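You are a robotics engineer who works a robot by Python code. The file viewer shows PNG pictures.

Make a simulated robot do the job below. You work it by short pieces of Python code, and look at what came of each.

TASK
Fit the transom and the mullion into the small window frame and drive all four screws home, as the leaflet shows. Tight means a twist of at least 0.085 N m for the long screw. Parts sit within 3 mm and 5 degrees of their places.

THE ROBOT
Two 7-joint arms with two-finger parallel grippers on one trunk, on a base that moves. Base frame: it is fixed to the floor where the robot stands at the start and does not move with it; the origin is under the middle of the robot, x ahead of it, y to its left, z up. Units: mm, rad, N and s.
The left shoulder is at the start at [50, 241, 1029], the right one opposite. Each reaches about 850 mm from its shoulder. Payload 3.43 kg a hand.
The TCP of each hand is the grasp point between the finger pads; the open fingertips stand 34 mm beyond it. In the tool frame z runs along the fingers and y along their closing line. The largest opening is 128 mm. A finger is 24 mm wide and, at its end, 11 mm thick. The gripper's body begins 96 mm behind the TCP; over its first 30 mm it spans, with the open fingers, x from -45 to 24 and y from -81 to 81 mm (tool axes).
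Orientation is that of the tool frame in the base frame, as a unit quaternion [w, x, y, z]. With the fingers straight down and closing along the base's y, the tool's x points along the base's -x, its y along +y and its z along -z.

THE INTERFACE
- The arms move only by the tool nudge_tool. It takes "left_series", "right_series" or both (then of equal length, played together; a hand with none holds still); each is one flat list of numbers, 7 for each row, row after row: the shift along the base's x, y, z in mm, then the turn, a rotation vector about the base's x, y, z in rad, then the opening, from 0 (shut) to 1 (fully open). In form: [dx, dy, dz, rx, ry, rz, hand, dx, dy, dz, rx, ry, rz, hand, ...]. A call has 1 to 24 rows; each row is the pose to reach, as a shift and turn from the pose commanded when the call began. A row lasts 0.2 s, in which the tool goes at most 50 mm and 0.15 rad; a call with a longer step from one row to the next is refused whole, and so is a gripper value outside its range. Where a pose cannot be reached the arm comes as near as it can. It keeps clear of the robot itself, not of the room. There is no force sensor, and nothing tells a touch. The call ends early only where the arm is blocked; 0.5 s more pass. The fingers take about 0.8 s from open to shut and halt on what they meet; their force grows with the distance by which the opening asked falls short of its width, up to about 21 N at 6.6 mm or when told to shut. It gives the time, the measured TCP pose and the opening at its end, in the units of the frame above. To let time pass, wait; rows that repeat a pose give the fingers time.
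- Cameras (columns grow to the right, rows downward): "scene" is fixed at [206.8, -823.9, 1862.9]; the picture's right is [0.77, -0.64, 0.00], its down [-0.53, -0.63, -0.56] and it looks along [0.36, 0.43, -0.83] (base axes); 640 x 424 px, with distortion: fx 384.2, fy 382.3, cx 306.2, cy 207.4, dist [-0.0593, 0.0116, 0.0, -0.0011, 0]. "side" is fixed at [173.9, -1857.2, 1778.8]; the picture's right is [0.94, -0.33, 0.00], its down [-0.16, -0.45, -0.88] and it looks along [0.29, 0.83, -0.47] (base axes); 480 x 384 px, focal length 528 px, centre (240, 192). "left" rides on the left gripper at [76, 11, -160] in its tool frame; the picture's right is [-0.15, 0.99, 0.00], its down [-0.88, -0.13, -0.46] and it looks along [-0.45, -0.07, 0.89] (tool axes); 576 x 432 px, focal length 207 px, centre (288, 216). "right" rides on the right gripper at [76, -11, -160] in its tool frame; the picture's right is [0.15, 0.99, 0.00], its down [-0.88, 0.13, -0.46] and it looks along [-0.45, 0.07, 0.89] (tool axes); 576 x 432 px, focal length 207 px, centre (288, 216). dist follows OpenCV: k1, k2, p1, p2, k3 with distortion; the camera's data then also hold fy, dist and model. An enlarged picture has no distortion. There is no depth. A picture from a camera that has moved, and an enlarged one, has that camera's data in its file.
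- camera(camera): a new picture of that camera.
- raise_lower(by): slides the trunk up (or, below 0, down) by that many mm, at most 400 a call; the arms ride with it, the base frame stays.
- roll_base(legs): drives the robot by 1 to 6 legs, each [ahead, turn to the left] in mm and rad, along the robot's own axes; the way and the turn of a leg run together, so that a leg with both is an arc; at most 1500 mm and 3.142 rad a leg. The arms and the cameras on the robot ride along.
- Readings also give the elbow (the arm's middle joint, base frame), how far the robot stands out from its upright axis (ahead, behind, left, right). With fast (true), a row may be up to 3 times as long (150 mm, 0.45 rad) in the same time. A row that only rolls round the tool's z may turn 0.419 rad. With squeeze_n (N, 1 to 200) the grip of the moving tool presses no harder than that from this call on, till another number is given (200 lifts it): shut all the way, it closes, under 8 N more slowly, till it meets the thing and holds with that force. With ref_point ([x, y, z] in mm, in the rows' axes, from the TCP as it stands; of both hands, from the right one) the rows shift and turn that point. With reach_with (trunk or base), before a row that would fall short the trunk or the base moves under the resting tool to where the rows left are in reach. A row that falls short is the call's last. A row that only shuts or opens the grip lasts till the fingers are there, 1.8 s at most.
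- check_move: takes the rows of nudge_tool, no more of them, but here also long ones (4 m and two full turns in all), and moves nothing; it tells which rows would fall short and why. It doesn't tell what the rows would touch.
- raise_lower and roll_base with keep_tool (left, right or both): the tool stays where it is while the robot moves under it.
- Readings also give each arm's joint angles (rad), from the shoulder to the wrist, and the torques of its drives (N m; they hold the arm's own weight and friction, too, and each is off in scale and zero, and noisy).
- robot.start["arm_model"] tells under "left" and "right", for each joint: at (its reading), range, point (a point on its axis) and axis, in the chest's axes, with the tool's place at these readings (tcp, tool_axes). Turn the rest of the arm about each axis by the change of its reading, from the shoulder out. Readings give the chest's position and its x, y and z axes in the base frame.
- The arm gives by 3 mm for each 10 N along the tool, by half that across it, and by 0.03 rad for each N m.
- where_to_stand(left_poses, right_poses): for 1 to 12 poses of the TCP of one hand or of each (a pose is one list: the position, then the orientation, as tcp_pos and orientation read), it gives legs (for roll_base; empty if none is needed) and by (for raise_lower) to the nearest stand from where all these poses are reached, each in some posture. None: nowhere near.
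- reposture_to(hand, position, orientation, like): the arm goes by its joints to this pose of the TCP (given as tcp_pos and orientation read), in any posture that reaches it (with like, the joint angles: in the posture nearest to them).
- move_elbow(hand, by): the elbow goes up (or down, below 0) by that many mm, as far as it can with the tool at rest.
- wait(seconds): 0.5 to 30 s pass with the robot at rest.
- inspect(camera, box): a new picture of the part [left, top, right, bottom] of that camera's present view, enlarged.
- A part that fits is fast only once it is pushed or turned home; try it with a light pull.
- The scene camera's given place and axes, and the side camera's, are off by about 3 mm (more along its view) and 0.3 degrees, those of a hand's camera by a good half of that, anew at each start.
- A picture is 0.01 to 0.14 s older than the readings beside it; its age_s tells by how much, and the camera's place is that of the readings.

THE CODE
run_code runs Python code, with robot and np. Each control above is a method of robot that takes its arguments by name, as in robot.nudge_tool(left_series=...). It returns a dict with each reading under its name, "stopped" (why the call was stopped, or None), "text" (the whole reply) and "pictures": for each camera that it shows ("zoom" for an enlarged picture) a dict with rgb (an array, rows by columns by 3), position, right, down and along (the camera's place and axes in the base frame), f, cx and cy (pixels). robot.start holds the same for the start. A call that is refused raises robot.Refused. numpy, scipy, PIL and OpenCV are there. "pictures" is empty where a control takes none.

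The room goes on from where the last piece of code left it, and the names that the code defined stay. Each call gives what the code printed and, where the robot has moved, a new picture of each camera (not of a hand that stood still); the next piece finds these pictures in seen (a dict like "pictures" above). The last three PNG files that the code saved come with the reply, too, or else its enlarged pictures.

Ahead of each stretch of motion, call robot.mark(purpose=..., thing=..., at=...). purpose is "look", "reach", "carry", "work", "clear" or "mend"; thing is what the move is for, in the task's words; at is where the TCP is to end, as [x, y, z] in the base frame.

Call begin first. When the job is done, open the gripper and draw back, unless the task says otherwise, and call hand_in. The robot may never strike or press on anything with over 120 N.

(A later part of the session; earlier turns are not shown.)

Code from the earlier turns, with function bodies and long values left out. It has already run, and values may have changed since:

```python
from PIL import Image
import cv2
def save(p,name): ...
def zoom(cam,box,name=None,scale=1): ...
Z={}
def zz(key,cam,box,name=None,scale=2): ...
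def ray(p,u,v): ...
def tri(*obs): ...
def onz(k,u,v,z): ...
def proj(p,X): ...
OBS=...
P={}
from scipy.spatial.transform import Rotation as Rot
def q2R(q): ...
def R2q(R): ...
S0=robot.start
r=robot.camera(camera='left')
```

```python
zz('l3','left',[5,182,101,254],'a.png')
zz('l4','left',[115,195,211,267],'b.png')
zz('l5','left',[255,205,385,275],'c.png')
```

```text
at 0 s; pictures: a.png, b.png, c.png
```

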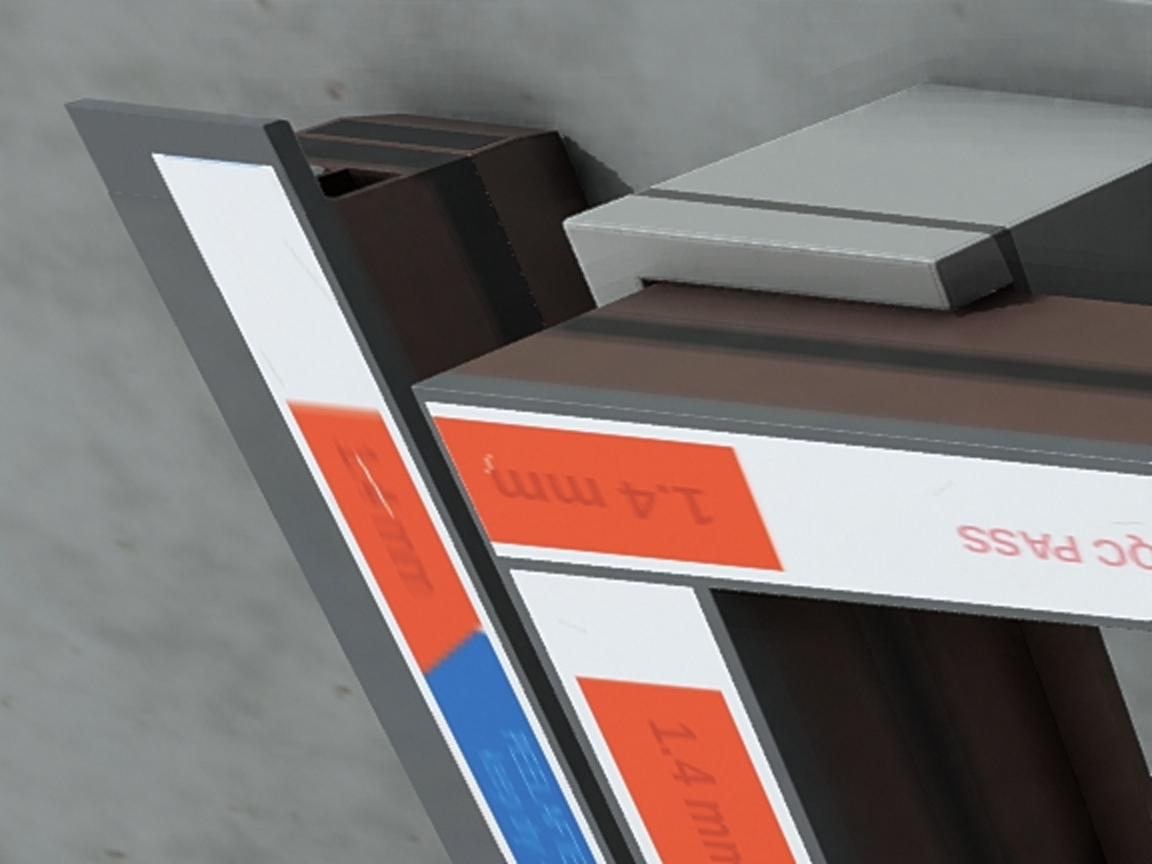

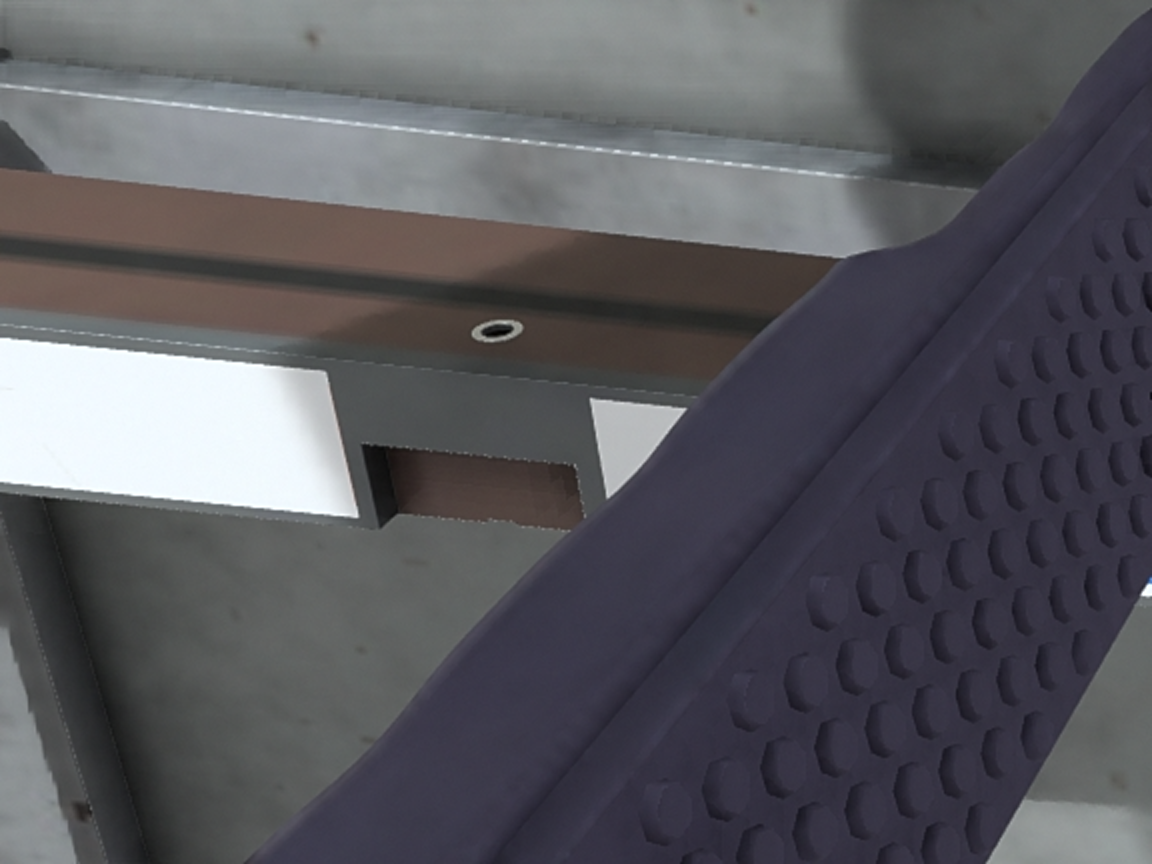

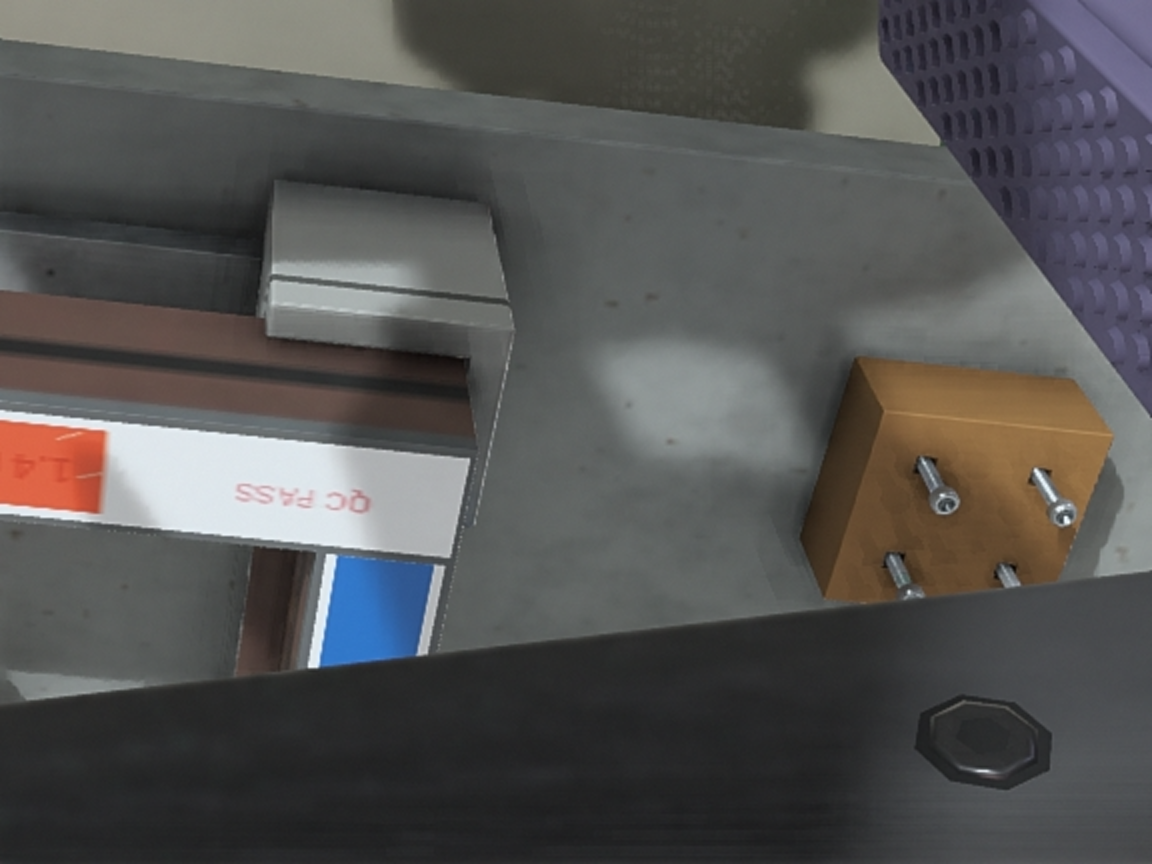

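```python
zz('r2','right',[75,155,171,240],'a.png')
zz('r3','right',[200,215,296,287],'b.png')
zz('rf','right',[190,160,390,230],'c.png')
```

```text
at 0 s; pictures: a.png, b.png, c.png
```

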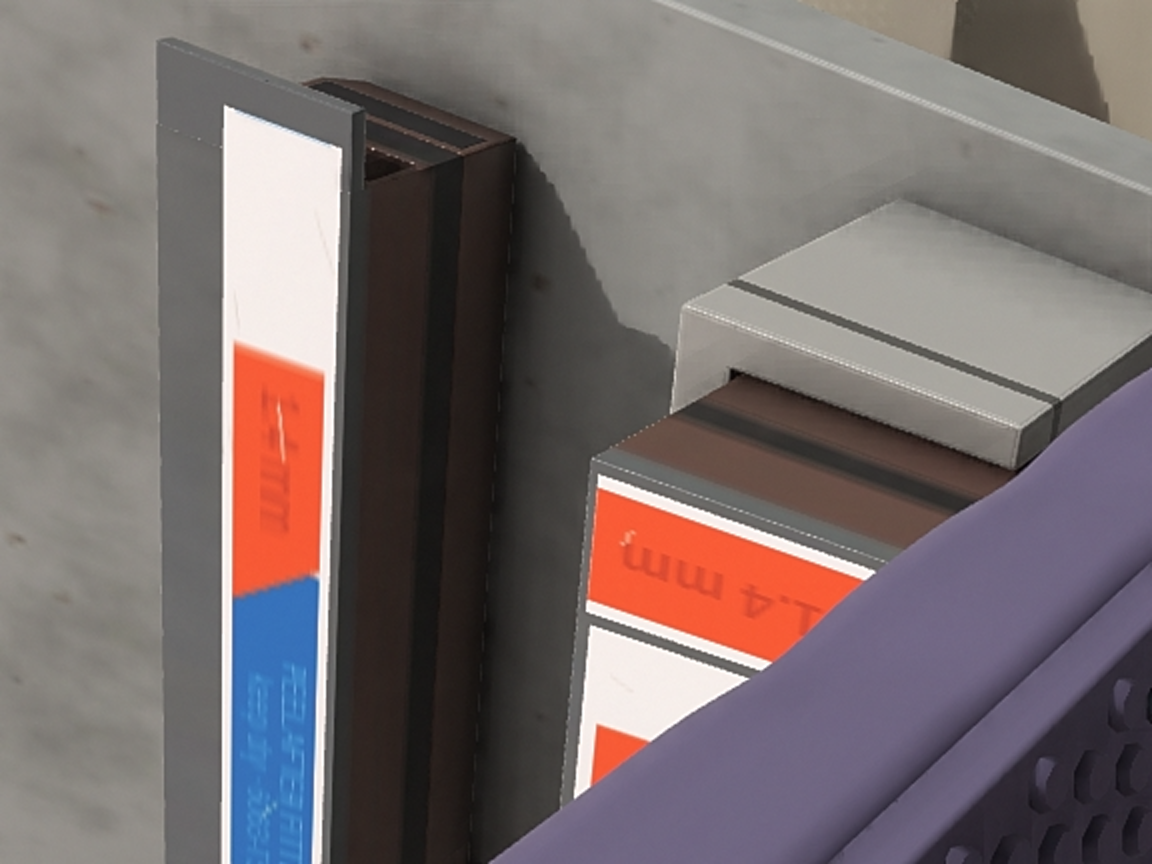

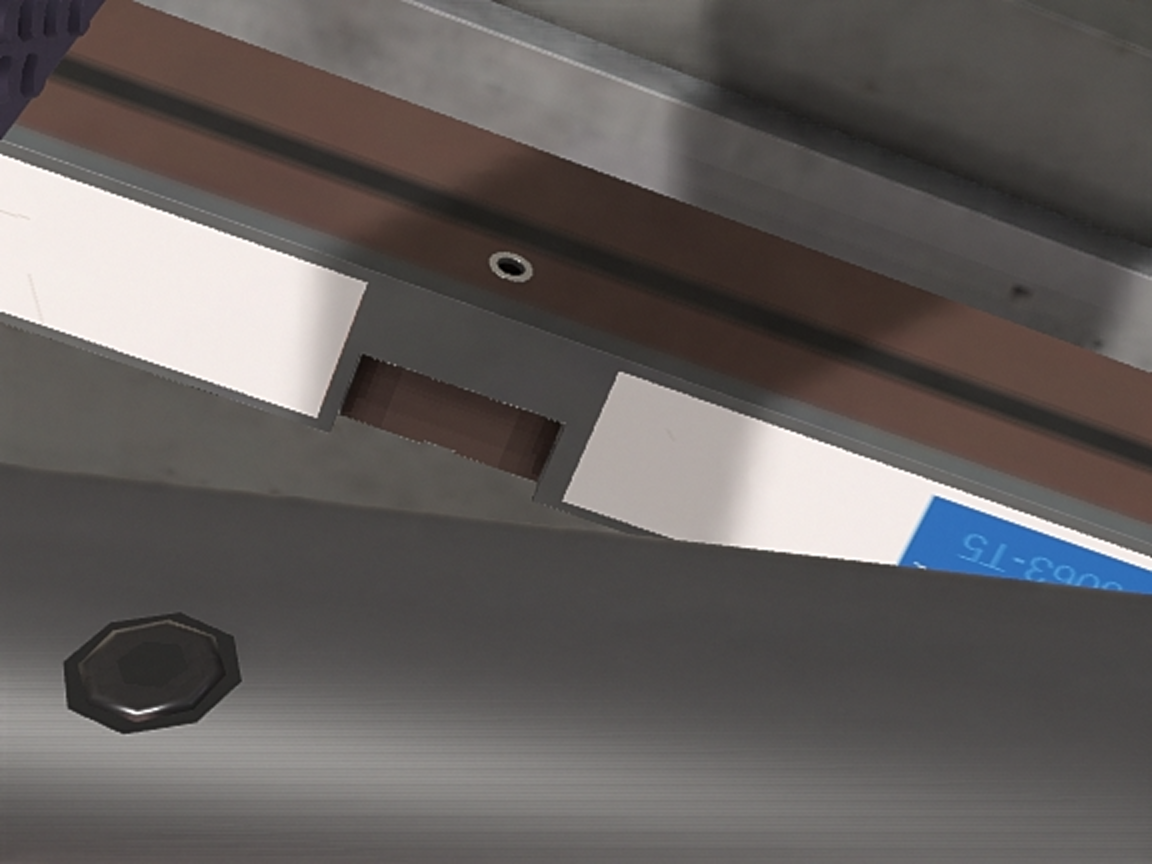

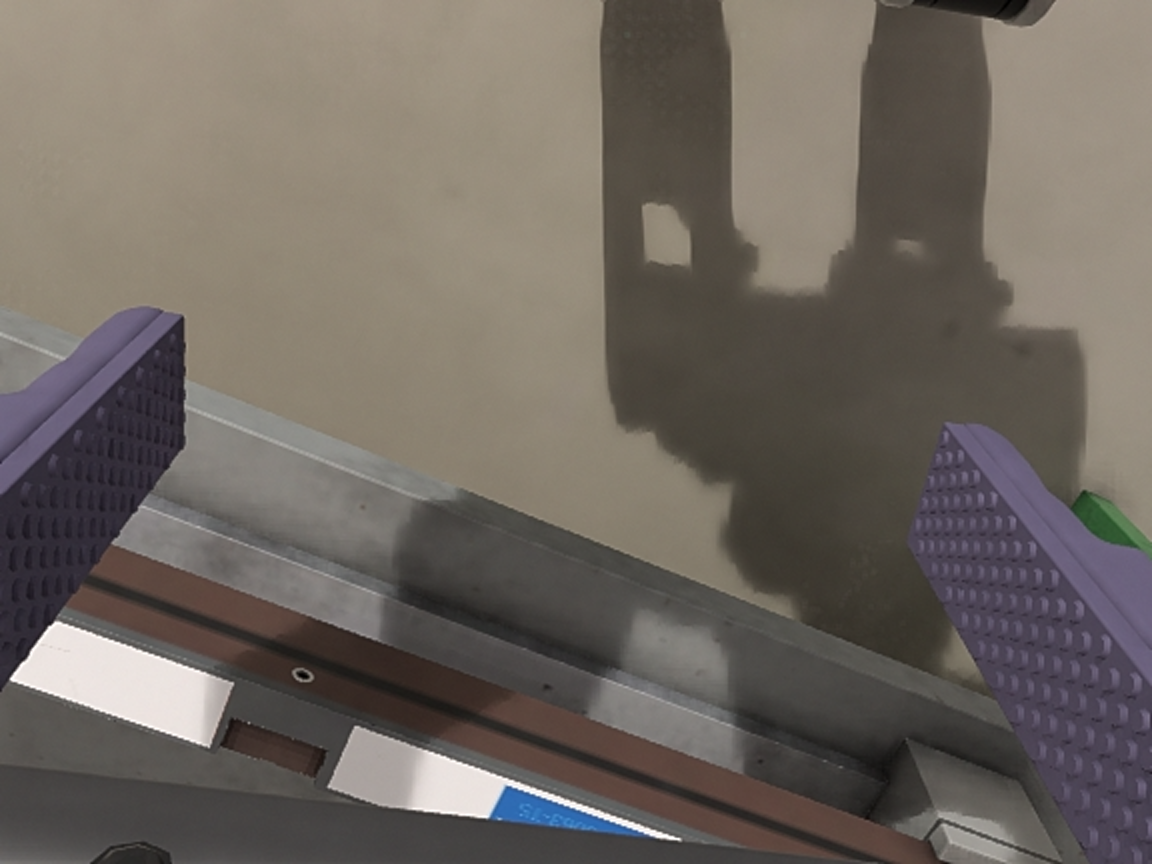

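```python
from scipy.optimize import least_squares
from scipy.sparse import lil_matrix
for k,p in Z.items():
    p['cam']={'s':'scene','d':'side','l':'left','r':'right'}[k[0]]
    if p['cam'] in('left','right'): p['pose']=p['cam']+'0'
POSES={}
for h in('left','right'): POSES[h+'0']=(np.array(S0[h+'_tcp_pos']),q2R(S0[h+'_orientation']))
def add(n,*o): OBS.setdefault(n,[]).extend(o)
add('FR_tape_corner',('l3',426,402),('r2',598,475))
add('R_tape_in0',('l3',694,588))
add('R_tape_out0',('l3',510,570),('r2',590,625))
add('F_red',('l3',734,448))
add('T_tape_00',('l3',273,167),('r2',342,149))
add('T_tape_01',('l3',152,154),('r2',225,106))
add('F_tape_out2',('l4',327,371),('r3',367,283))
add('F_tape_in2',('l4',358,517),('r3',317,417))
add('F_tape_out1',('l4',590,399),('r3',618,373))
add('F_tape_in1',('r3',563,501))
add('F_hole',('l4',497,331),('r3',511,267),('s6',529,563))
add('FL_tape_corner',('l5',470,458))
add('screw_a',('l5',1063,513))
add('screw_c',('l5',945,501),('s5',190,180))
add('leaf_TL',('sL',470,88),('dL',483,65))
add('leaf_TR',('sL',1017,368),('dL',806,242))
add('leaf_BL',('sL',360,577),('dL',299,457))
add('table_FL',('sL',80,578),('dL',68,424))
add('table_BL',('s4',418,14),('d4',586,157))
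add('table2_FR',('sL',166,447),('dL',179,348))
add('table2_BR',('s4',0,0))
del OBS['table2_BR']
for k in['T_bot0','T_bot1']: OBS.pop(k)
TOOLOBS=[('lf1',582,200,(1,-1),127.9),('lf1',678,503,(-1,-1),127.9),('lf2',493,214,(1,1),127.9),('lf2',492,545,(-1,1),127.9),
 ('rf',185,316,(1,-1),128),('rf',185,447,(-1,-1),128),('rf',945,423,(1,1),128),('rf',907,544,(-1,1),128)]
CORR={c:np.zeros(6) for c in('scene','side','left','right')}
PN={}
def campose(p,corr=None,pn=None):
    corr=CORR[p['cam']] if corr is None else corr
    R=np.stack([p['right'],p['down'],p['along']],1); U,_,Vt=np.linalg.svd(R); R=U@Vt
    t=p['position']+R@corr[:3]; R=R@Rot.from_rotvec(corr[3:]).as_matrix()
    if 'pose' in p:
        pn=PN.get(p['pose'],np.zeros(6)) if pn is None else pn
        c=POSES[p['pose']][0]; dR=Rot.from_rotvec(pn[3:]).as_matrix()
        t=c+dR@(t-c)+pn[:3]; R=dR@R
    return t,R
def projc(p,X,tR=None):
    if isinstance(p,str): p=Z[p]
    t,R=campose(p) if tR is None else tR
    d=(np.asarray(X,float)-t)@R; s=p.get('scale',1)
    u=p['cx']+p['f']*d[...,0]/d[...,2]; v=p['cy']+p.get('fy',p['f'])*d[...,1]/d[...,2]
    return np.stack([(u+0.5)*s-0.5,(v+0.5)*s-0.5],-1)
def ray(p,u,v):
    if isinstance(p,str): p=Z[p]
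    s=p.get('scale',1); u=(u+0.5)/s-0.5; v=(v+0.5)/s-0.5
    t,R=campose(p)
    d=R@np.array([(u-p['cx'])/p['f'],(v-p['cy'])/p.get('fy',p['f']),1]); return t,d/np.linalg.norm(d)
TOP=[k for k in OBS if ('tape' in k and k[0] in 'FRLB') or k in('F_red','B_blue_a','B_blue_b')]
TTOP=[k for k in OBS if k.startswith('T_tape')]
def BA(verbose=True):
    names=list(OBS); cams=list(CORR); poses=list(POSES)
    x0=np.concatenate([np.concatenate([CORR[c] for c in cams]),np.concatenate([PN.get(q,np.zeros(6)) for q in poses]),np.zeros(3),np.concatenate([P[n] if n in P else tri(*OBS[n])[0] for n in names])])
    def unpack(x):
        C={c:x[6*i:6*i+6] for i,c in enumerate(cams)}; o=6*len(cams)
        Q={q:x[o+6*i:o+6*i+6] for i,q in enumerate(poses)}; o+=6*len(poses)
        fg=x[o:o+3]; o+=3
        return C,Q,fg,{n:x[o+3*i:o+3*i+3] for i,n in enumerate(names)}
    used=set(o[0] for n in names for o in OBS[n])
    def res(x,rep=False):
        C,Q,fg,X=unpack(x); r=[]
        TR={k:campose(Z[k],C[Z[k]['cam']],Q.get(Z[k].get('pose'))) for k in used}
        for n in names:
            for k,u,v in OBS[n]:
                e=(projc(Z[k],X[n],TR[k])-[u,v])/1.5; r.append(e)
                if rep and np.abs(e).max()>2: print('  res',n,k,(e*1.5).round(1))
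        for k,u,v,(sx,sy),gap in TOOLOBS:
            p=Z[k]; t,R=POSES[p['pose']]
            e=(projc(p,t+R@np.array([sx*(12+fg[0]),sy*(gap/2+fg[1]),34+fg[2]]),campose(p,C[p['cam']],np.zeros(6)))-[u,v])/(p['f']*p['scale']/210*0.3); r.append(e)
            if rep: print('  tool',k,(e*0.3).round(2))
        r.append(fg/0.6)
        for c in cams:
            s=np.array([3,3,6,.0052,.0052,.0052])*(0.6 if c in('left','right') else 1); r.append(C[c]/s)
        for q in poses: r.append(Q[q]/np.array(PSIG.get(q,[.3,.3,.3,.001,.001,.001])))
        for G in (TOP,TTOP):
            z=np.array([X[n][2] for n in G if n in X])
            if len(z): r.append((z-z.mean())/0.15)
        r+=extra(X)
        return np.concatenate(r)
    sol=least_squares(res,x0,loss='soft_l1',f_scale=2.0,x_scale='jac')
    C,Q,fg,X=unpack(sol.x); CORR.update(C); PN.update(Q); P.update(X)
    if verbose:
        res(sol.x,True); print('cost',sol.cost,'fg',fg)
        for c in cams: print(c,C[c][:3],np.degrees(C[c][3:]))
        for q in poses: print(q,Q[q][:3],np.degrees(Q[q][3:]))
    return sol
PSIG={}
def extra(X): return []
sol=BA()
a=P['BR_tape_corner']-P['FR_tape_corner']; b=P['FL_tape_corner']-P['FR_tape_corner']; a2=P['BL_tape_corner']-P['FL_tape_corner']; b2=P['BL_tape_corner']-P['BR_tape_corner']
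print([np.degrees(np.arctan2(w[1],w[0])) for w in(a,b,a2,b2)],[np.linalg.norm(w) for w in(a,b,a2,b2)])
TH=np.mean([np.arctan2(a[1],a[0]),np.arctan2(a2[1],a2[0]),np.arctan2(b[1],b[0])-np.pi/2,np.arctan2(b2[1],b2[0])-np.pi/2])
RF=Rot.from_euler('z',TH).as_matrix(); OF=np.array([*P['FR_tape_corner'][:2],0])-RF@[2,0,0]
def toF(X): return (np.asarray(X,float)-OF)@RF
def toW(X): return np.asarray(X,float)@RF.T+OF
print(TH,OF)
for n in OBS: print(n,P[n].round(1),toF(P[n]).round(1))
```

```text
tool lf1 [ 0.04 -0.05]
  tool lf1 [0.07 0.09]
  tool lf2 [-0.1  -0.05]
  tool lf2 [0.02 0.01]
  tool rf [ 0.03 -0.02]
  tool rf [-0.04 -0.02]
  tool rf [-0.02  0.08]
  tool rf [ 0.06 -0.03]
cost 25.92264861634235 fg [-0.316  0.48  -0.118]
scene [-3.241  0.787 -3.322] [ 0.278  0.119 -0.353]
side [1.3   1.438 1.146] [-0.162 -0.041 -0.11 ]
left [0.375 0.383 2.903] [-0.086  0.052  0.075]
right [1.523 0.311 1.67 ] [-0.033  0.044  0.016]
left0 [ 0.004 -0.009  0.032] [ 0.007 -0.007 -0.01 ]
right0 [ 0.014  0.007 -0.021] [-0.001 -0.002  0.002]
[np.float64(-15.332015312197669), np.float64(74.61536308449024), np.float64(-15.288778843638175), np.float64(74.59039535400879)] [np.float64(634.7694306362056), np.float64(615.6025491284287), np.float64(635.0385198798205), np.float64(616.0820644895318)]
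-0.26797364587436123 [ 406.249 -460.962    0.   ]
FR_tape_corner [ 408.2 -461.5  909.5] [  2.   -0.  909.5]
R_tape_in0 [ 453.2 -437.7  909.4] [ 39.1  34.9 909.4]
R_tape_out0 [ 444.1 -470.4  909.5] [ 39.    0.9 909.5]
F_red [ 425.6 -410.   909.4] [  5.2  54.3 909.4]
R_tape_out1 [ 654.5 -527.6  909.4] [257.    1.4 909.4]
R_tape_in1 [ 663.6 -495.6  909.4] [257.3  34.8 909.4]
R_tape_out2 [ 697.  -539.7  909.4] [301.2   1.1 909.4]
R_tape_in2 [ 706.  -507.1  909.4] [301.3  34.9 909.4]
R_hole [ 674.6 -536.9  893.7] [278.9  -2.2 893.7]
R_tape_out3 [ 985.1 -618.4  909.4] [599.8   1.5 909.4]
R_tape_in3 [ 993.8 -586.   909.4] [599.7  35.  909.4]
BR_tape_corner [1020.4 -629.3  909.4] [636.8   0.2 909.4]
BL_tape_corner [1184.1  -35.4  909.4] [637.4 616.3 909.4]
B_blue_a [1100.2 -224.9  909.4] [606.7 411.4 909.4]
B_blue_b [1125.6 -232.4  909.4] [633.2 410.9 909.4]
FL_tape_corner [571.5 132.1 909.4] [  2.3 615.6 909.4]
L_tape_out1 [817.8  63.6 909.4] [258.  614.8 909.4]
L_tape_in1 [808.1  30.8 909.4] [257.3 580.6 909.4]
L_tape_out2 [860.   52.3 909.4] [301.7 615.  909.4]
L_tape_in2 [850.5  19.3 909.4] [301.2 580.8 909.4]
L_hole_in [829.5  23.7 892.9] [279.9 579.5 892.9]
F_tape_out1 [ 481.1 -197.4  909.5] [  2.4 274.  909.5]
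F_tape_in1 [ 513.6 -206.2  909.4] [ 36.1 274.1 909.4]
F_tape_out2 [ 467.7 -245.5  909.4] [  2.2 224.  909.4]
F_tape_in2 [ 500.2 -254.6  909.4] [ 35.9 223.9 909.4]
screw_a [672.9 323.3 836.4] [ 49.4 826.9 836.4]
screw_b [711.7 313.4 835.7] [ 89.5 827.6 835.7]
sd_tip [ 905.5 -126.7  784.8] [392.9 454.5 784.8]
sd_black [ 890.5 -123.   786.1] [377.5 454.1 786.1]
sd_neck [ 807.8 -100.5  792. ] [291.8 453.9 792. ]
T_tape_00 [ 375.2 -560.   834.8] [  -3.7 -103.7  834.8]
T_tape_01 [ 368.9 -583.1  834.9] [  -3.7 -127.7  834.9]
T_c00 [ 366.7 -556.   834.8] [ -13.  -102.1  834.8]
T_c01 [ 356.1 -594.2  834.2] [ -13.1 -141.8  834.2]
T_tape_10 [ 916.  -708.8  834.8] [ 557.2 -104.   834.8]
T_tape_11 [ 909.5 -731.4  834.9] [ 556.9 -127.6  834.9]
T_c10 [ 924.7 -709.5  834.2] [ 565.8 -102.4  834.2]
T_c11 [ 914.8 -747.   834.6] [ 566.1 -141.2  834.6]
T_hole [ 693.4 -686.2  818.9] [ 336.5 -141.2  818.9]
T_notch0 [ 677.6 -669.   834. ] [ 316.8 -128.7  834. ]
T_notch1 [ 716.2 -680.1  834.7] [ 356.9 -129.2  834.7]
M_c0 [1273.7  341.5  834.1] [ 624.  1003.5  834.1]
M_c1 [1310.2  326.9  834. ] [663.1 999.1 834. ]
M_tape0 [1274.9  334.4  833.9] [627.  997.  833.9]
M_tape1 [1305.8  324.3  832.8] [659.6 995.4 832.8]
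blockBR_bot [ 963.5 -628.2  780.1] [581.6 -13.7 780.1]
blockFR_bot [ 459.1 -490.8  780.2] [ 58.9 -14.8 780.2]
F_hole [ 471.  -221.5  893.5] [ -1.  248.1 893.5]
screw_c [662.1 284.9 835.9] [ 49.2 787.  835.9]
leaf_TL [ 947.5  519.9 1043.8] [ 262.2 1089.1 1043.8]
leaf_TR [1016.7  103.9 1044.5] [ 439.2  706.3 1044.5]
leaf_BL [801.7 500.  779.6] [ 126.9 1031.4  779.6]
table_FL [660.2 612.9 780.4] [ -39.4 1102.8  780.4]
table_BL [1414.9  415.2  775.9] [ 740.6 1112.   775.9]
table2_FR [755.  652.8 813.3] [  41.4 1166.4  813.3]
at 0 s; pictures: none, as the robot has not moved
```

```python
import time, os
print(os.cpu_count())
AM=S0['arm_model']
def rotax(a,t):
    K=np.array([[0,-a[2],a[1]],[a[2],0,-a[0]],[-a[1],a[0],0]]); return np.eye(3)+np.sin(t)*K+(1-np.cos(t))*K@K
class Arm:
    def __init__(s,h):
        m=AM[h]; s.h=h; s.q0=np.array(m['at']); s.rg=np.array(m['range']); s.pt=np.array(m['point']); s.ax=np.array(m['axis']); s.ax/=np.linalg.norm(s.ax,axis=1)[:,None]
        s.tcp=np.array(m['tcp']); U,_,Vt=np.linalg.svd(np.array(m['tool_axes']).T); s.R0=U@Vt
    def fk(s,q,full=False):
        R=np.eye(3); t=np.zeros(3); pts=[];axs=[]
        for i in range(7):
            pts.append(R@s.pt[i]+t); axs.append(R@s.ax[i])
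            Ri=rotax(s.ax[i],q[i]-s.q0[i]); t=t+R@(s.pt[i]-Ri@s.pt[i]); R=R@Ri
        if full: return R@s.tcp+t,R@s.R0,np.array(pts),np.array(axs)
        return R@s.tcp+t,R@s.R0
    def ik(s,p,R,q,it=60,m=0.03,pull=0.0):
        q=np.array(q,float); lo=s.rg[:,0]+m; hi=s.rg[:,1]-m; q=np.clip(q,lo,hi)
        for _ in range(it):
            t,Rc,pts,axs=s.fk(q,True)
            e=np.concatenate([(p-t)/300,Rot.from_matrix(R@Rc.T).as_rotvec()])
            if np.linalg.norm(e)<1e-4: break
            J=np.vstack([np.cross(axs,t-pts).T/300,axs.T]); w=np.ones(7)
            for _2 in range(3):
                Jw=J*w; dq=w*(Jw.T@np.linalg.solve(Jw@Jw.T+1e-3*np.eye(6),e))
                bad=((q<=lo+1e-9)&(dq<0))|((q>=hi-1e-9)&(dq>0))
                if not bad.any(): break
                w[bad]=0
            n=np.abs(dq).max(); dq*=min(1,0.4/(n+1e-9)); q=np.clip(q+dq,lo,hi)
        return q,np.linalg.norm(e)
ARM={h:Arm(h) for h in('left','right')}
for h in ARM:
    print(h,ARM[h].fk(np.zeros(7),True))
# body measures
def ony(k,u,v,y):
    o,d=ray(k,u,v); return (o+d*(y-o[1])/d[1]).round(0)
print('torso front',ony('dr1',268,640,0),ony('dr1',268,640,-100),'teal',ony('dr2',284,70,0),ony('dr2',284,70,-80),'teal bottom',ony('dr2',250,125,-100),ony('dr2',100,143,-100))
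print('hip',ony('dr2',158,230,-150),'knee',ony('dr2',424,500,-150),'head',ony('dr1',275,235,0),ony('dr1',80,75,0))
print('wheel',onz('sr',620,700,100))
for n,(k,u,v) in {'legR':('l2',540,50),'legL':('l1',668,160)}.items(): print(n,toF(onz(k,u,v,0)))
print('table BR',toF(onz('sT',1208,503,780)))
print('leaf BR',toF(onz('dL',590,684,780)),toF(onz('dL',805,637,780)),toF(onz('sL',940,652,780)),toF(onz('sL',1010,700,780)))
print('robot',toF([0,0,0]))
for n,(u,v) in {'a':(303,83),'b':(385,69),'c':(503,422),'d':(597,405)}.items(): print('mullion',toF(onz('s4',u,v,834.3)))
print('sd end',toF(tri(('s7',232,492),('d6',108,364))[0]), toF(tri(('s7',553,410),('d6',379,371))[0]), toF(tri(('s7',303,480),('d6',168,366))[0]))
```

```text
2
left (array([  50.171,  241.153, -845.917]), array([[-1.,  0.,  0.],
       [ 0.,  1.,  0.],
       [-0.,  0., -1.]]), array([[  50.   ,  176.8  ,    0.   ],
       [  50.   ,  241.2  ,    0.   ],
       [  50.038,  241.175,  -93.027],
       [  70.102,  241.141, -309.929],
       [  50.051,  241.154, -405.929],
       [  50.075,  241.204, -609.917],
       [  50.111,  241.122, -664.917]]), array([[ 0., -1.,  0.],
       [ 1.,  0.,  0.],
       [-0., -0.,  1.],
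       [-0., -1., -0.],
       [-0., -0.,  1.],
       [-0., -1., -0.],
       [-0., -0.,  1.]]))
right (array([  49.957, -241.017, -846.072]), array([[-1.,  0., -0.],
       [ 0.,  1.,  0.],
       [ 0.,  0., -1.]]), array([[  50.   , -176.7  ,    0.   ],
       [  50.   , -241.1  ,    0.   ],
       [  49.964, -241.072,  -92.957],
       [  69.95 , -241.07 , -310.024],
       [  49.96 , -241.057, -405.991],
       [  49.929, -241.073, -610.072],
       [  49.938, -241.051, -665.072]]), array([[ 0., -1.,  0.],
       [-1.,  0., -0.],
       [-0., -0., -1.],
       [-0., -1.,  0.],
       [-0., -0., -1.],
       [-0., -1.,  0.],
       [-0.,  0., -1.]]))
torso front [150.  -0. 964.] [ 151. -100. 1008.] teal [134.   0. 758.] [136. -80. 802.] teal bottom [  99. -100.  762.] [ -29. -100.  769.]
hip [   8. -150.  699.] knee [ 198. -150.  330.] head [ 210.    0. 1328.] [  82.    0. 1465.]
wheel [ -74.3 -207.2  100. ]
legR [  12.014 -433.323    0.   ]
legL [   0.403 1048.283    0.   ]
table BR [ 736.957 -489.478  780.   ]
leaf BR [305.632 648.948 780.   ] [447.577 709.078 780.   ] [441.097 810.481 780.   ] [462.45 751.22 780.  ]
robot [-513.802  336.944    0.   ]
mullion [ 624.07  1003.311  834.3  ]
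mullion [662.108 998.096 834.3  ]
mullion [596.918 757.757 834.3  ]
mullion [637.352 751.749 834.3  ]
sd end [188.677 460.038 794.8  ] [266.928 455.288 792.   ] [205.46  457.077 794.7  ]
at 0 s; pictures: none, as the robot has not moved
```

```python
def RfromZY(z,y):
    z=np.array(z,float); z/=np.linalg.norm(z); y=np.array(y,float); y-=z*(y@z); y/=np.linalg.norm(y); return np.stack([np.cross(y,z),y,z],1)
def poseW(pF,RFm): return [*map(float,toW(pF)),*R2q(RF@RFm)]
def standF(r):
    if r.get('legs') is None: return None
    x,y,h=cur_base()
    for a,t in r['legs']:
        if abs(t)<1e-9: x+=a*np.cos(h); y+=a*np.sin(h)
        else: x+=a/t*(np.sin(h+t)-np.sin(h)); y-=a/t*(np.cos(h+t)-np.cos(h)); h+=t
    return toF([x,y,0])[:2].round(0),round(np.degrees(h-TH),1),r.get('by')
LAST=dict(S0)
def cur_base(): return tuple(LAST['robot x, y, heading'])
md=np.array([26,246,0.]); md/=np.linalg.norm(md); mw=np.array([md[1],-md[0],0])
for tilt in (0,30,50):
  for h in('left','right'):
    t=np.radians(tilt); z=md*np.sin(t)+np.array([0,0,-1])*np.cos(t)
    r=robot.where_to_stand(**{h+'_poses':[poseW([628,860,825],RfromZY(z,-mw))]})
    print(tilt,h,r['text'][:300],standF(r))
```

```text
0 left legs: None
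by: None None
0 right legs: None
by: None None
30 left legs: None
by: None None
30 right legs: None
by: None None
50 left legs: None
by: None None
50 right legs: None
by: None None
at 0 s; pictures: scene, side
```

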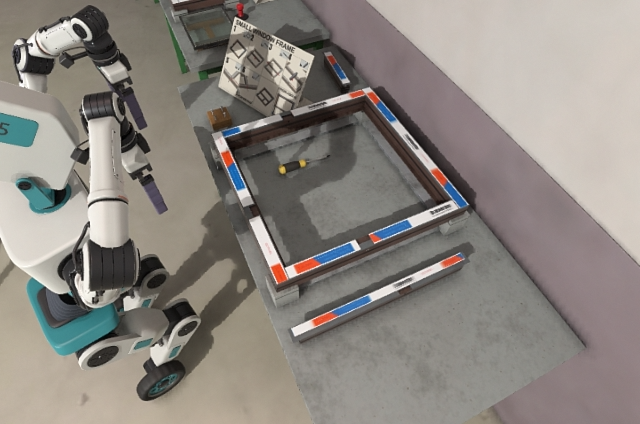

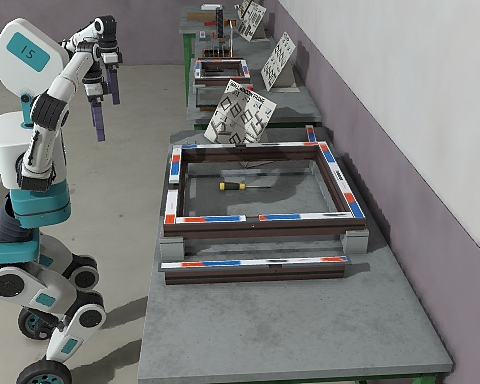

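```python
for u in (300,400,450,500,550,580):
    r=robot.where_to_stand(left_poses=[poseW([u,600,825],RfromZY([0,0,-1],[0,1,0]))])
    print(u,r['text'][:300].replace('\n',' '),standF(r))
for u in (550,600,630,660):
    r=robot.where_to_stand(left_poses=[poseW([u,780,825],RfromZY([1,0,-0.7],[0,1,0]))])
    print(u,r['text'][:300].replace('\n',' '),standF(r))
```

```text
300 legs: [[300.0, 0.0], [0.0, -0.262]] by: 0.0 (array([-224.,  415.]), np.float64(0.3), 0.0)
400 legs: [[0.0, -0.244], [309.2, 0.0], [0.0, -0.279]] by: 100.0 (array([-205.,  343.]), np.float64(-14.7), 100.0)
450 legs: [[0.0, 0.464], [335.4, 0.0], [0.0, -2.035]] by: 0.0 (array([-264.,  560.]), np.float64(-74.7), 0.0)
500 legs: [[0.0, 0.464], [335.4, 0.0], [0.0, -2.035]] by: 0.0 (array([-264.,  560.]), np.float64(-74.7), 0.0)
550 legs: [[0.0, 0.464], [335.4, 0.0], [0.0, -2.035]] by: 0.0 (array([-264.,  560.]), np.float64(-74.7), 0.0)
580 legs: None by: None None
550 legs: [[300.0, 0.0], [0.0, -0.524]] by: 0.0 (array([-224.,  415.]), np.float64(-14.7), 0.0)
600 legs: [[0.0, 0.464], [335.4, 0.0], [0.0, -1.511]] by: 0.0 (array([-264.,  560.]), np.float64(-44.7), 0.0)
630 legs: [[0.0, 0.464], [335.4, 0.0], [0.0, -1.511]] by: 0.0 (array([-264.,  560.]), np.float64(-44.7), 0.0)
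660 legs: [[0.0, 0.675], [480.2, 0.0], [0.0, -2.246]] by: -100.0 (array([-231.,  725.]), np.float64(-74.7), -100.0)
at 0 s; pictures: scene, side
```

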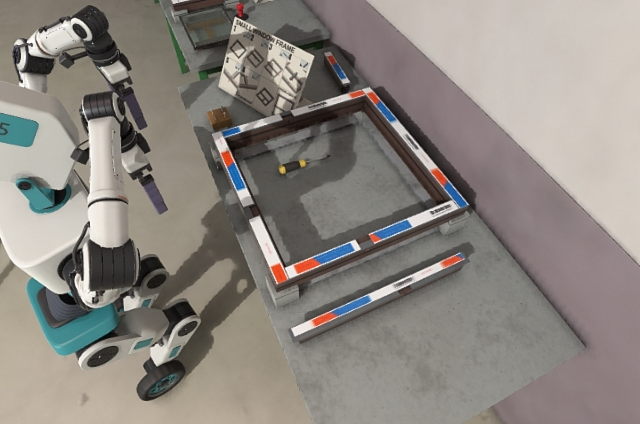

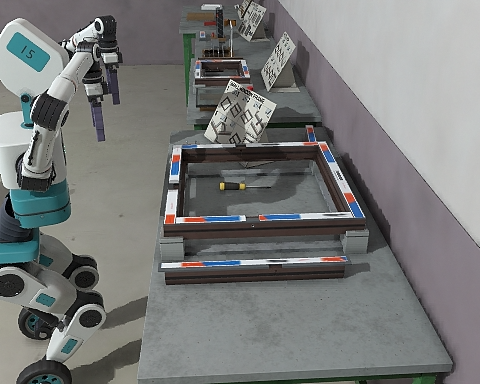

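```python
def Rz(a): return rotax(np.array([0,0,1.]),a)
def chestF(st):  # stand (u,v,heading deg,chest z) -> chest pose in frame coords
    return np.array([st[0],st[1],st[3]],float),Rz(np.radians(st[2]))
rng=np.random.default_rng(0)
def margin(h,q):
    rg=ARM[h].rg; return np.minimum(q-rg[:,0],rg[:,1]-q)
def track(h,st,poses,q,step=0.12):
    c,Rc=chestF(st); out=[]; A=ARM[h]
    for p,R in poses:
        pc=Rc.T@(np.asarray(p,float)-c); Rr=Rc.T@R
        q,e=A.ik(pc,Rr,q); out.append((q.copy(),e))
        if e>3e-3: break
    return out
def interp(poses,n=6):
    out=[poses[0]]
    for (p0,R0),(p1,R1) in zip(poses[:-1],poses[1:]):
        rv=Rot.from_matrix(R1@R0.T).as_rotvec()
        for s in np.linspace(0,1,n+1)[1:]: out.append((np.array(p0)*(1-s)+np.array(p1)*s,Rot.from_rotvec(rv*s).as_matrix()@R0))
    return out
def jointsF(h,st,q):
    c,Rc=chestF(st); t,R,pts,_=ARM[h].fk(q,True); return pts@Rc.T+c
def best(h,st,poses,n=25,top=2,zmin=985,verbose=True):
    A=ARM[h]; sols=[]
    for i in range(n):
        q=rng.uniform(A.rg[:,0],A.rg[:,1])*0.7+0.3*A.rg.mean(1)
        o=track(h,st,poses,q)
        if len(o)==len(poses) and o[-1][1]<3e-3:
            m=min(margin(h,a).min() for a,_ in o); el=np.array([jointsF(h,st,a)[3] for a,_ in o])
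            pen=max(0,max((zmin-e[2]) if e[0]>-100 else 0 for e in el))
            sols.append((min(m,0.5)-pen/200,m,el,o))
    sols.sort(key=lambda s:-s[0])
    if verbose:
        if not sols: print('   none')
        for s in sols[:top]: print('   m%.2f'%s[1],s[3][0][0].round(2),s[3][-1][0].round(2),'elbow',s[2][0].round(0),s[2][-1].round(0))
    return sols
DOWN=RfromZY([0,0,-1],[0,1,0])
for cz in (1029,1130):
    st=(-235,300,0,cz)
    for yaw in (0,np.pi):
        R0=Rz(yaw)@DOWN
        poses=interp([([276,-122,822],R0),([276,-122,980],R0),([279,308,980],Rz(-np.pi/2)@R0),([279,308,897],Rz(-np.pi/2)@R0)],4)
        print(cz,yaw); best('right',st,poses)
        o=track('right',st,interp([(np.array([33,155,cz+114]),DOWN),poses[0]],10)+poses,np.array(S0['right_joint angles'])); print('  from now',len(o),o[10][0].round(2) if len(o)>10 else None,o[-1][0].round(2),o[-1][1])
```

```text
1029 0
   m0.15 [ 1.85  1.03 -1.89  1.38  1.72 -1.52  0.32] [ 1.98  0.04 -1.88  1.13  2.06 -1.5   2.57] elbow [ -15. -198. 1070.] [ 103.   65. 1146.]
   m0.10 [ 1.95  1.01 -2.05  1.38 -1.35  1.46 -2.83] [ 2.06  0.01 -2.03  1.13 -0.93  1.42 -0.62] elbow [ -14. -194. 1087.] [  93.   74. 1167.]
  from now 18 [-1.09  2.16  0.93  1.38 -1.27  1.4  -2.85] [-1.12  2.54  1.47  1.37 -1.24  1.79 -1.57] 0.00844228207108728
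1029 3.141592653589793
   m0.17 [ 2.15  0.92 -2.4   1.38 -1.16  1.32  0.26] [ 2.22 -0.11 -2.35  1.13 -0.58  1.28  2.37] elbow [ -11. -180. 1126.] [  68.  106. 1203.]
   m0.05 [ 1.65  1.05 -1.6   1.38 -1.54  1.62  0.33] [ 1.82  0.07 -1.62  1.13 -1.33  1.65  2.63] elbow [ -14. -200. 1043.] [ 116.   57. 1105.]
  from now 5 None [-1.12  2.24  1.84  2.06 -1.06  1.98 -2.97] 0.2210625292249647
1130 0
   m0.31 [ 1.56  1.03 -1.79  1.36  1.61 -1.35  0.32] [ 1.71  0.08 -1.78  1.2   1.77 -1.44  2.66] elbow [  -8. -196. 1124.] [ 123.   53. 1169.]
   m0.26 [ 1.47  1.03 -1.65  1.36  1.55 -1.4   0.32] [ 1.63  0.09 -1.66  1.2   1.65 -1.52  2.67] elbow [ -10. -197. 1110.] [ 125.   50. 1147.]
  from now 19 [-1.12  2.32  0.54  1.36 -1.05  1.01 -2.92] [-1.12  2.54  1.24  1.69 -1.22  1.35 -0.96] 0.19684283273670303
1130 3.141592653589793
   m0.31 [ 1.57  1.03 -1.8   1.36 -1.52  1.34  0.32] [ 1.71  0.08 -1.79  1.2  -1.36  1.43  2.66] elbow [  -8. -196. 1124.] [ 123.   54. 1170.]
   m0.18 [ 1.32  1.03 -1.42  1.35 -1.68  1.48  0.32] [ 1.51  0.09 -1.46  1.2  -1.67  1.65  2.67] elbow [ -14. -197. 1089.] [ 125.   51. 1112.]
  from now 5 None [-1.12  2.22  1.74  2.14 -1.11  1.91 -2.97] 0.22534741218979093
at 0 s; pictures: none, as the robot has not moved
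```

```python
CMD={}
def upd(r):
    for k,v in r.items():
        if k not in('pictures','text'): LAST[k]=v
    if r.get('stopped'): print('STOPPED:',r['stopped'])
    return r
def meas(h): return np.array(LAST[h+'_tcp_pos'],float),q2R(LAST[h+'_orientation'])
def measF(h):
    p,R=meas(h); return toF(p),RF.T@R
def standnow():
    x,y,hh=cur_base(); p=toF([x,y,0]); return (p[0],p[1],np.degrees(hh-TH),LAST['chest position'][2])
def wrap(a): return (a+np.pi)%(2*np.pi)-np.pi
def arc_legs(u,v,hdeg):
    x,y,h=cur_base(); t=toW([u,v,0]); d=np.hypot(t[0]-x,t[1]-y); phi=np.arctan2(t[1]-y,t[0]-x); H=TH+np.radians(hdeg)
    turn=2*wrap(H-phi); L=d*(turn/2)/np.sin(turn/2) if abs(turn)>1e-6 else d
    return [[0.0,float(wrap(H-turn-h))],[float(L),float(turn)]]
legs=arc_legs(-235,300,0); print(legs)
robot.mark(purpose='reach',thing='transom',at=[float(a) for a in toW([276,-122,822])])
r=upd(robot.raise_lower(by=100)); 
r=upd(robot.roll_base(legs=legs)); print(r['text']); print(standnow())
```

```text
[[0.0, -0.5262496788818449], [281.88736032475504, 0.2592760330074837]]
t: 5.5
left_tcp_pos: [633.6, -90.0, 1273.0]
left_orientation: [-0.001, 0.133, 0.991, 0.0]
left_finger_gap: 127.9
left_joint angles: [2.532, 0.4, -1.67, 1.332, 2.412, -2.016, 1.087]
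left_joint torques: [9.47, -0.35, 3.95, -4.01, 0.17, -0.15, 0.06]
left_elbow: [561.2, 165.1, 1366.8]
right_tcp_pos: [483.7, -320.0, 1241.8]
right_orientation: [0.0, 0.132, 0.991, 0.0]
right_finger_gap: 128.0
right_joint angles: [-0.288, 2.56, 1.218, 1.733, -0.482, 1.834, -2.035]
right_joint torques: [6.11, 0.68, 3.02, -5.25, 0.09, -0.07, -0.07]
right_elbow: [285.0, -527.0, 1383.7]
trunk travel left (down, up): [-298.0, 103.0]
robot x, y, heading: [260.9, -109.8, -0.266]
stands out: [401.0, 280.0, 408.0, 464.0]
chest position: [261.4, -109.6, 1126.9]
chest axes: [[0.9648, -0.2629, -0.0004], [0.2629, 0.9648, 0.0001], [0.0004, -0.0002, 1.0]]
(np.float64(-233.1411820831245), np.float64(300.1435178178352), np.float64(0.11308157885430495), 1126.9)
at 6 s; pictures: scene, right, left, side
```

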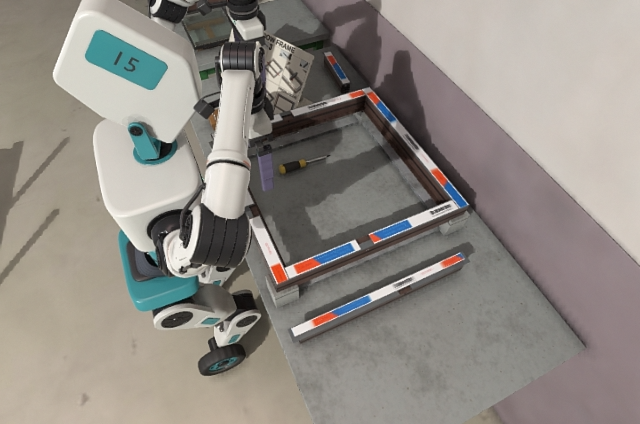

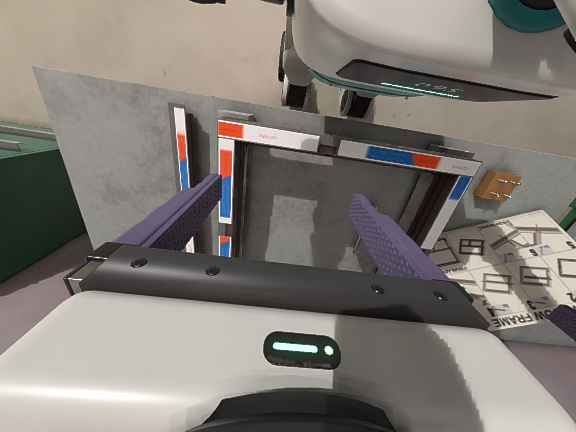

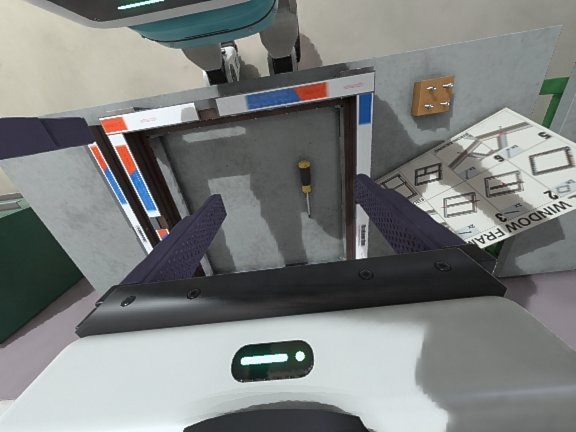

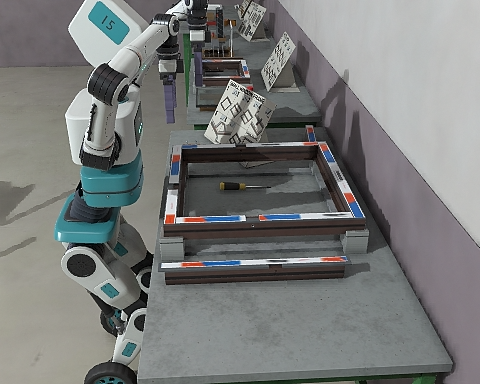

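```python
CT={}
def Rcam(p):
    R=np.stack([p['right'],p['down'],p['along']],1); U,_,Vt=np.linalg.svd(R); return U@Vt
for h,k in(('left','l1'),('right','r1')):
    t,R=POSES[h+'0']; CT[h]=(R.T@(Z[k]['position']-t),R.T@Rcam(Z[k]))
def toolfrompic(p,h):
    R=Rcam(p)@CT[h][1].T; return p['position']-R@CT[h][0],R
NZ=[0]
def reg(p,cam,scale=1,key=None):
    p=dict(p); p['cam']=cam; p['scale']=scale
    if cam in('left','right'):
        t,R=toolfrompic(p,cam); p['pose']='%s_%.1f'%(cam,LAST['t']); p['tool']=(t,R); p['gap']=LAST[cam+'_finger_gap']
        ALLPOSES[p['pose']]=(t,R)
    if key is None: NZ[0]+=1; key='z%d'%NZ[0]
    p['key']=key; Z[key]=p; return p
ALLPOSES=dict(POSES)
def campose(p,corr=None,pn=None):
    corr=CORR[p['cam']] if corr is None else corr
    if '_R' not in p: p['_R']=Rcam(p)
    R=p['_R']; t=p['position']+R@corr[:3]; R=R@Rot.from_rotvec(corr[3:]).as_matrix()
    if 'pose' in p:
        pn=PN.get(p['pose'],np.zeros(6)) if pn is None else pn
        c=ALLPOSES[p['pose']][0]; dR=Rot.from_rotvec(pn[3:]).as_matrix()
        t=c+dR@(t-c)+pn[:3]; R=dR@R
    return t,R
FULL={}
def full(cam):
    k=(cam,LAST['t'] if cam in('left','right') else 0)
    if k not in FULL: FULL[k]=reg(robot.camera(camera=cam)['pictures'][cam],cam)
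    return FULL[k]
def pixfull(cam,X):
    p=full(cam); t,R=campose(p); d=(np.asarray(X,float)-t)@R
    if d[2]<=1: return np.array([-1e4,-1e4])
    if cam=='scene':
        K=np.array([[p['f'],0,p['cx']],[0,p['fy'],p['cy']],[0,0,1]])
        return cv2.projectPoints(d[None],np.zeros(3),np.zeros(3),K,np.array(p['dist']))[0].ravel()
    return np.array([p['cx']+p['f']*d[0]/d[2],p['cy']+p['f']*d[1]/d[2]])
SZ={'scene':(640,424),'side':(480,384),'left':(576,432),'right':(576,432)}
def snap(cam,X,mag=6,key=None,name=None,scale=2):
    c=pixfull(cam,X); W,H=SZ[cam]; w,h=W/mag,H/mag
    x0=np.clip(c[0]-w/2,0,W-w); y0=np.clip(c[1]-h/2,0,H-h)
    p=reg(robot.inspect(camera=cam,box=[int(round(x0)),int(round(y0)),int(round(x0+w)),int(round(y0+h))])['pictures']['zoom'],cam,scale,key)
    if name: Image.fromarray(big(p)).save(name)
    return p
def big(p):
    if isinstance(p,str): p=Z[p]
    im=np.asarray(p['rgb']).astype(np.uint8); s=p['scale']
    return cv2.resize(im,None,fx=s,fy=s,interpolation=cv2.INTER_CUBIC) if s!=1 else im.copy()
def corner(p,uv,win=7):
    g=cv2.cvtColor(big(p),cv2.COLOR_RGB2GRAY).astype(np.float32)
    c=np.array([[uv]],np.float32); cv2.cornerSubPix(g,c,(win,win),(1,1),(3,50,0.01)); return c.ravel().astype(float)
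def tile(p,uv,marks=(),half=40,out=240,label=''):
    im=big(p); s=out/(2*half); M=np.array([[s,0,out/2-s*uv[0]],[0,s,out/2-s*uv[1]]])
    t=cv2.warpAffine(im,M,(out,out),flags=cv2.INTER_CUBIC)
    for m,col in marks:
        q=M@[m[0],m[1],1]; cv2.drawMarker(t,(int(round(q[0])),int(round(q[1]))),col,cv2.MARKER_CROSS,11,1)
    cv2.putText(t,label,(3,14),cv2.FONT_HERSHEY_SIMPLEX,0.45,(255,255,0),1); return t
def mosaic(ts,name,cols=5):
    ts=list(ts)
    while len(ts)%cols: ts.append(np.zeros_like(ts[0]))
    Image.fromarray(np.vstack([np.hstack(ts[i:i+cols]) for i in range(0,len(ts),cols)])).save(name)
def autopick(cam,names,name,win=10):
    out=[];ts=[]
    for n in names:
        c=pixfull(cam,P[n]); W,H=SZ[cam]
        if not(3<c[0]<W-3 and 3<c[1]<H-3): continue
        p=snap(cam,P[n]); uv=projc(p,P[n])
        try: c=corner(p,corner(p,uv,win+4),6)
        except Exception: continue
        ts.append(tile(p,uv,[(uv,(0,255,0)),(c,(255,0,255))],label='%d %s'%(len(out),n))); out.append((n,p['key'],c,(c-uv).round(1)))
    mosaic(ts,name); print([(i,o[0],o[3].tolist()) for i,o in enumerate(out)]); return out
cl=autopick('left',['FR_tape_corner','R_tape_in0','R_tape_out0','F_tape_out1','F_tape_in1','F_tape_out2','F_tape_in2','FL_tape_corner','R_tape_out1','R_tape_in1','R_tape_out2','R_tape_in2','L_tape_out1','L_tape_in1','L_tape_in2'],'a.png')
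cr=autopick('right',['FR_tape_corner','R_tape_in0','R_tape_out0','F_tape_out1','F_tape_in1','F_tape_out2','F_tape_in2','FL_tape_corner','R_tape_out1','R_tape_in1','R_tape_out2','R_tape_in2','T_tape_00','T_tape_01'],'b.png')
for h in('left','right'):
    t,R=full(h)['tool']; print(h,t-meas(h)[0],Rot.from_matrix(R@meas(h)[1].T).as_rotvec())
```

```text
[(0, 'FR_tape_corner', [-6.1, -3.6]), (1, 'R_tape_in0', [-12.9, -13.4]), (2, 'R_tape_out0', [-6.1, -2.3]), (3, 'F_tape_out1', [-1.2, -0.7]), (4, 'F_tape_in1', [-1.6, 1.8]), (5, 'F_tape_out2', [-1.4, -0.8]), (6, 'F_tape_in2', [-0.4, 1.7]), (7, 'FL_tape_corner', [15.7, 6.5]), (8, 'R_tape_out1', [0.0, -0.0]), (9, 'R_tape_in1', [-6.7, 2.9]), (10, 'R_tape_out2', [-10.3, 1.5]), (11, 'R_tape_in2', [-9.1, -0.3]), (12, 'L_tape_out1', [-2.3, 0.7]), (13, 'L_tape_in1', [-0.0, 0.0]), (14, 'L_tape_in2', [-0.0, 6.9])]
[(0, 'FR_tape_corner', [-2.1, -0.9]), (1, 'R_tape_in0', [-7.8, -13.0]), (2, 'R_tape_out0', [-1.7, -1.1]), (3, 'F_tape_out1', [-1.4, 0.0]), (4, 'F_tape_in1', [-2.5, 1.8]), (5, 'F_tape_out2', [-0.4, 0.5]), (6, 'F_tape_in2', [-0.4, 2.3]), (7, 'FL_tape_corner', [12.8, -9.4]), (8, 'R_tape_out1', [-5.3, -0.3]), (9, 'R_tape_in1', [-2.3, 0.4]), (10, 'R_tape_out2', [-4.1, -1.8]), (11, 'R_tape_in2', [-4.0, -2.1]), (12, 'T_tape_00', [-1.1, -2.0]), (13, 'T_tape_01', [-2.0, -1.7])]
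left [-0.682 -1.067  2.116] [-0.001 -0.002 -0.001]
right [-1.347  0.674  1.943] [ 0.001 -0.001 -0.001]
at 6 s; pictures: a.png, b.png
```

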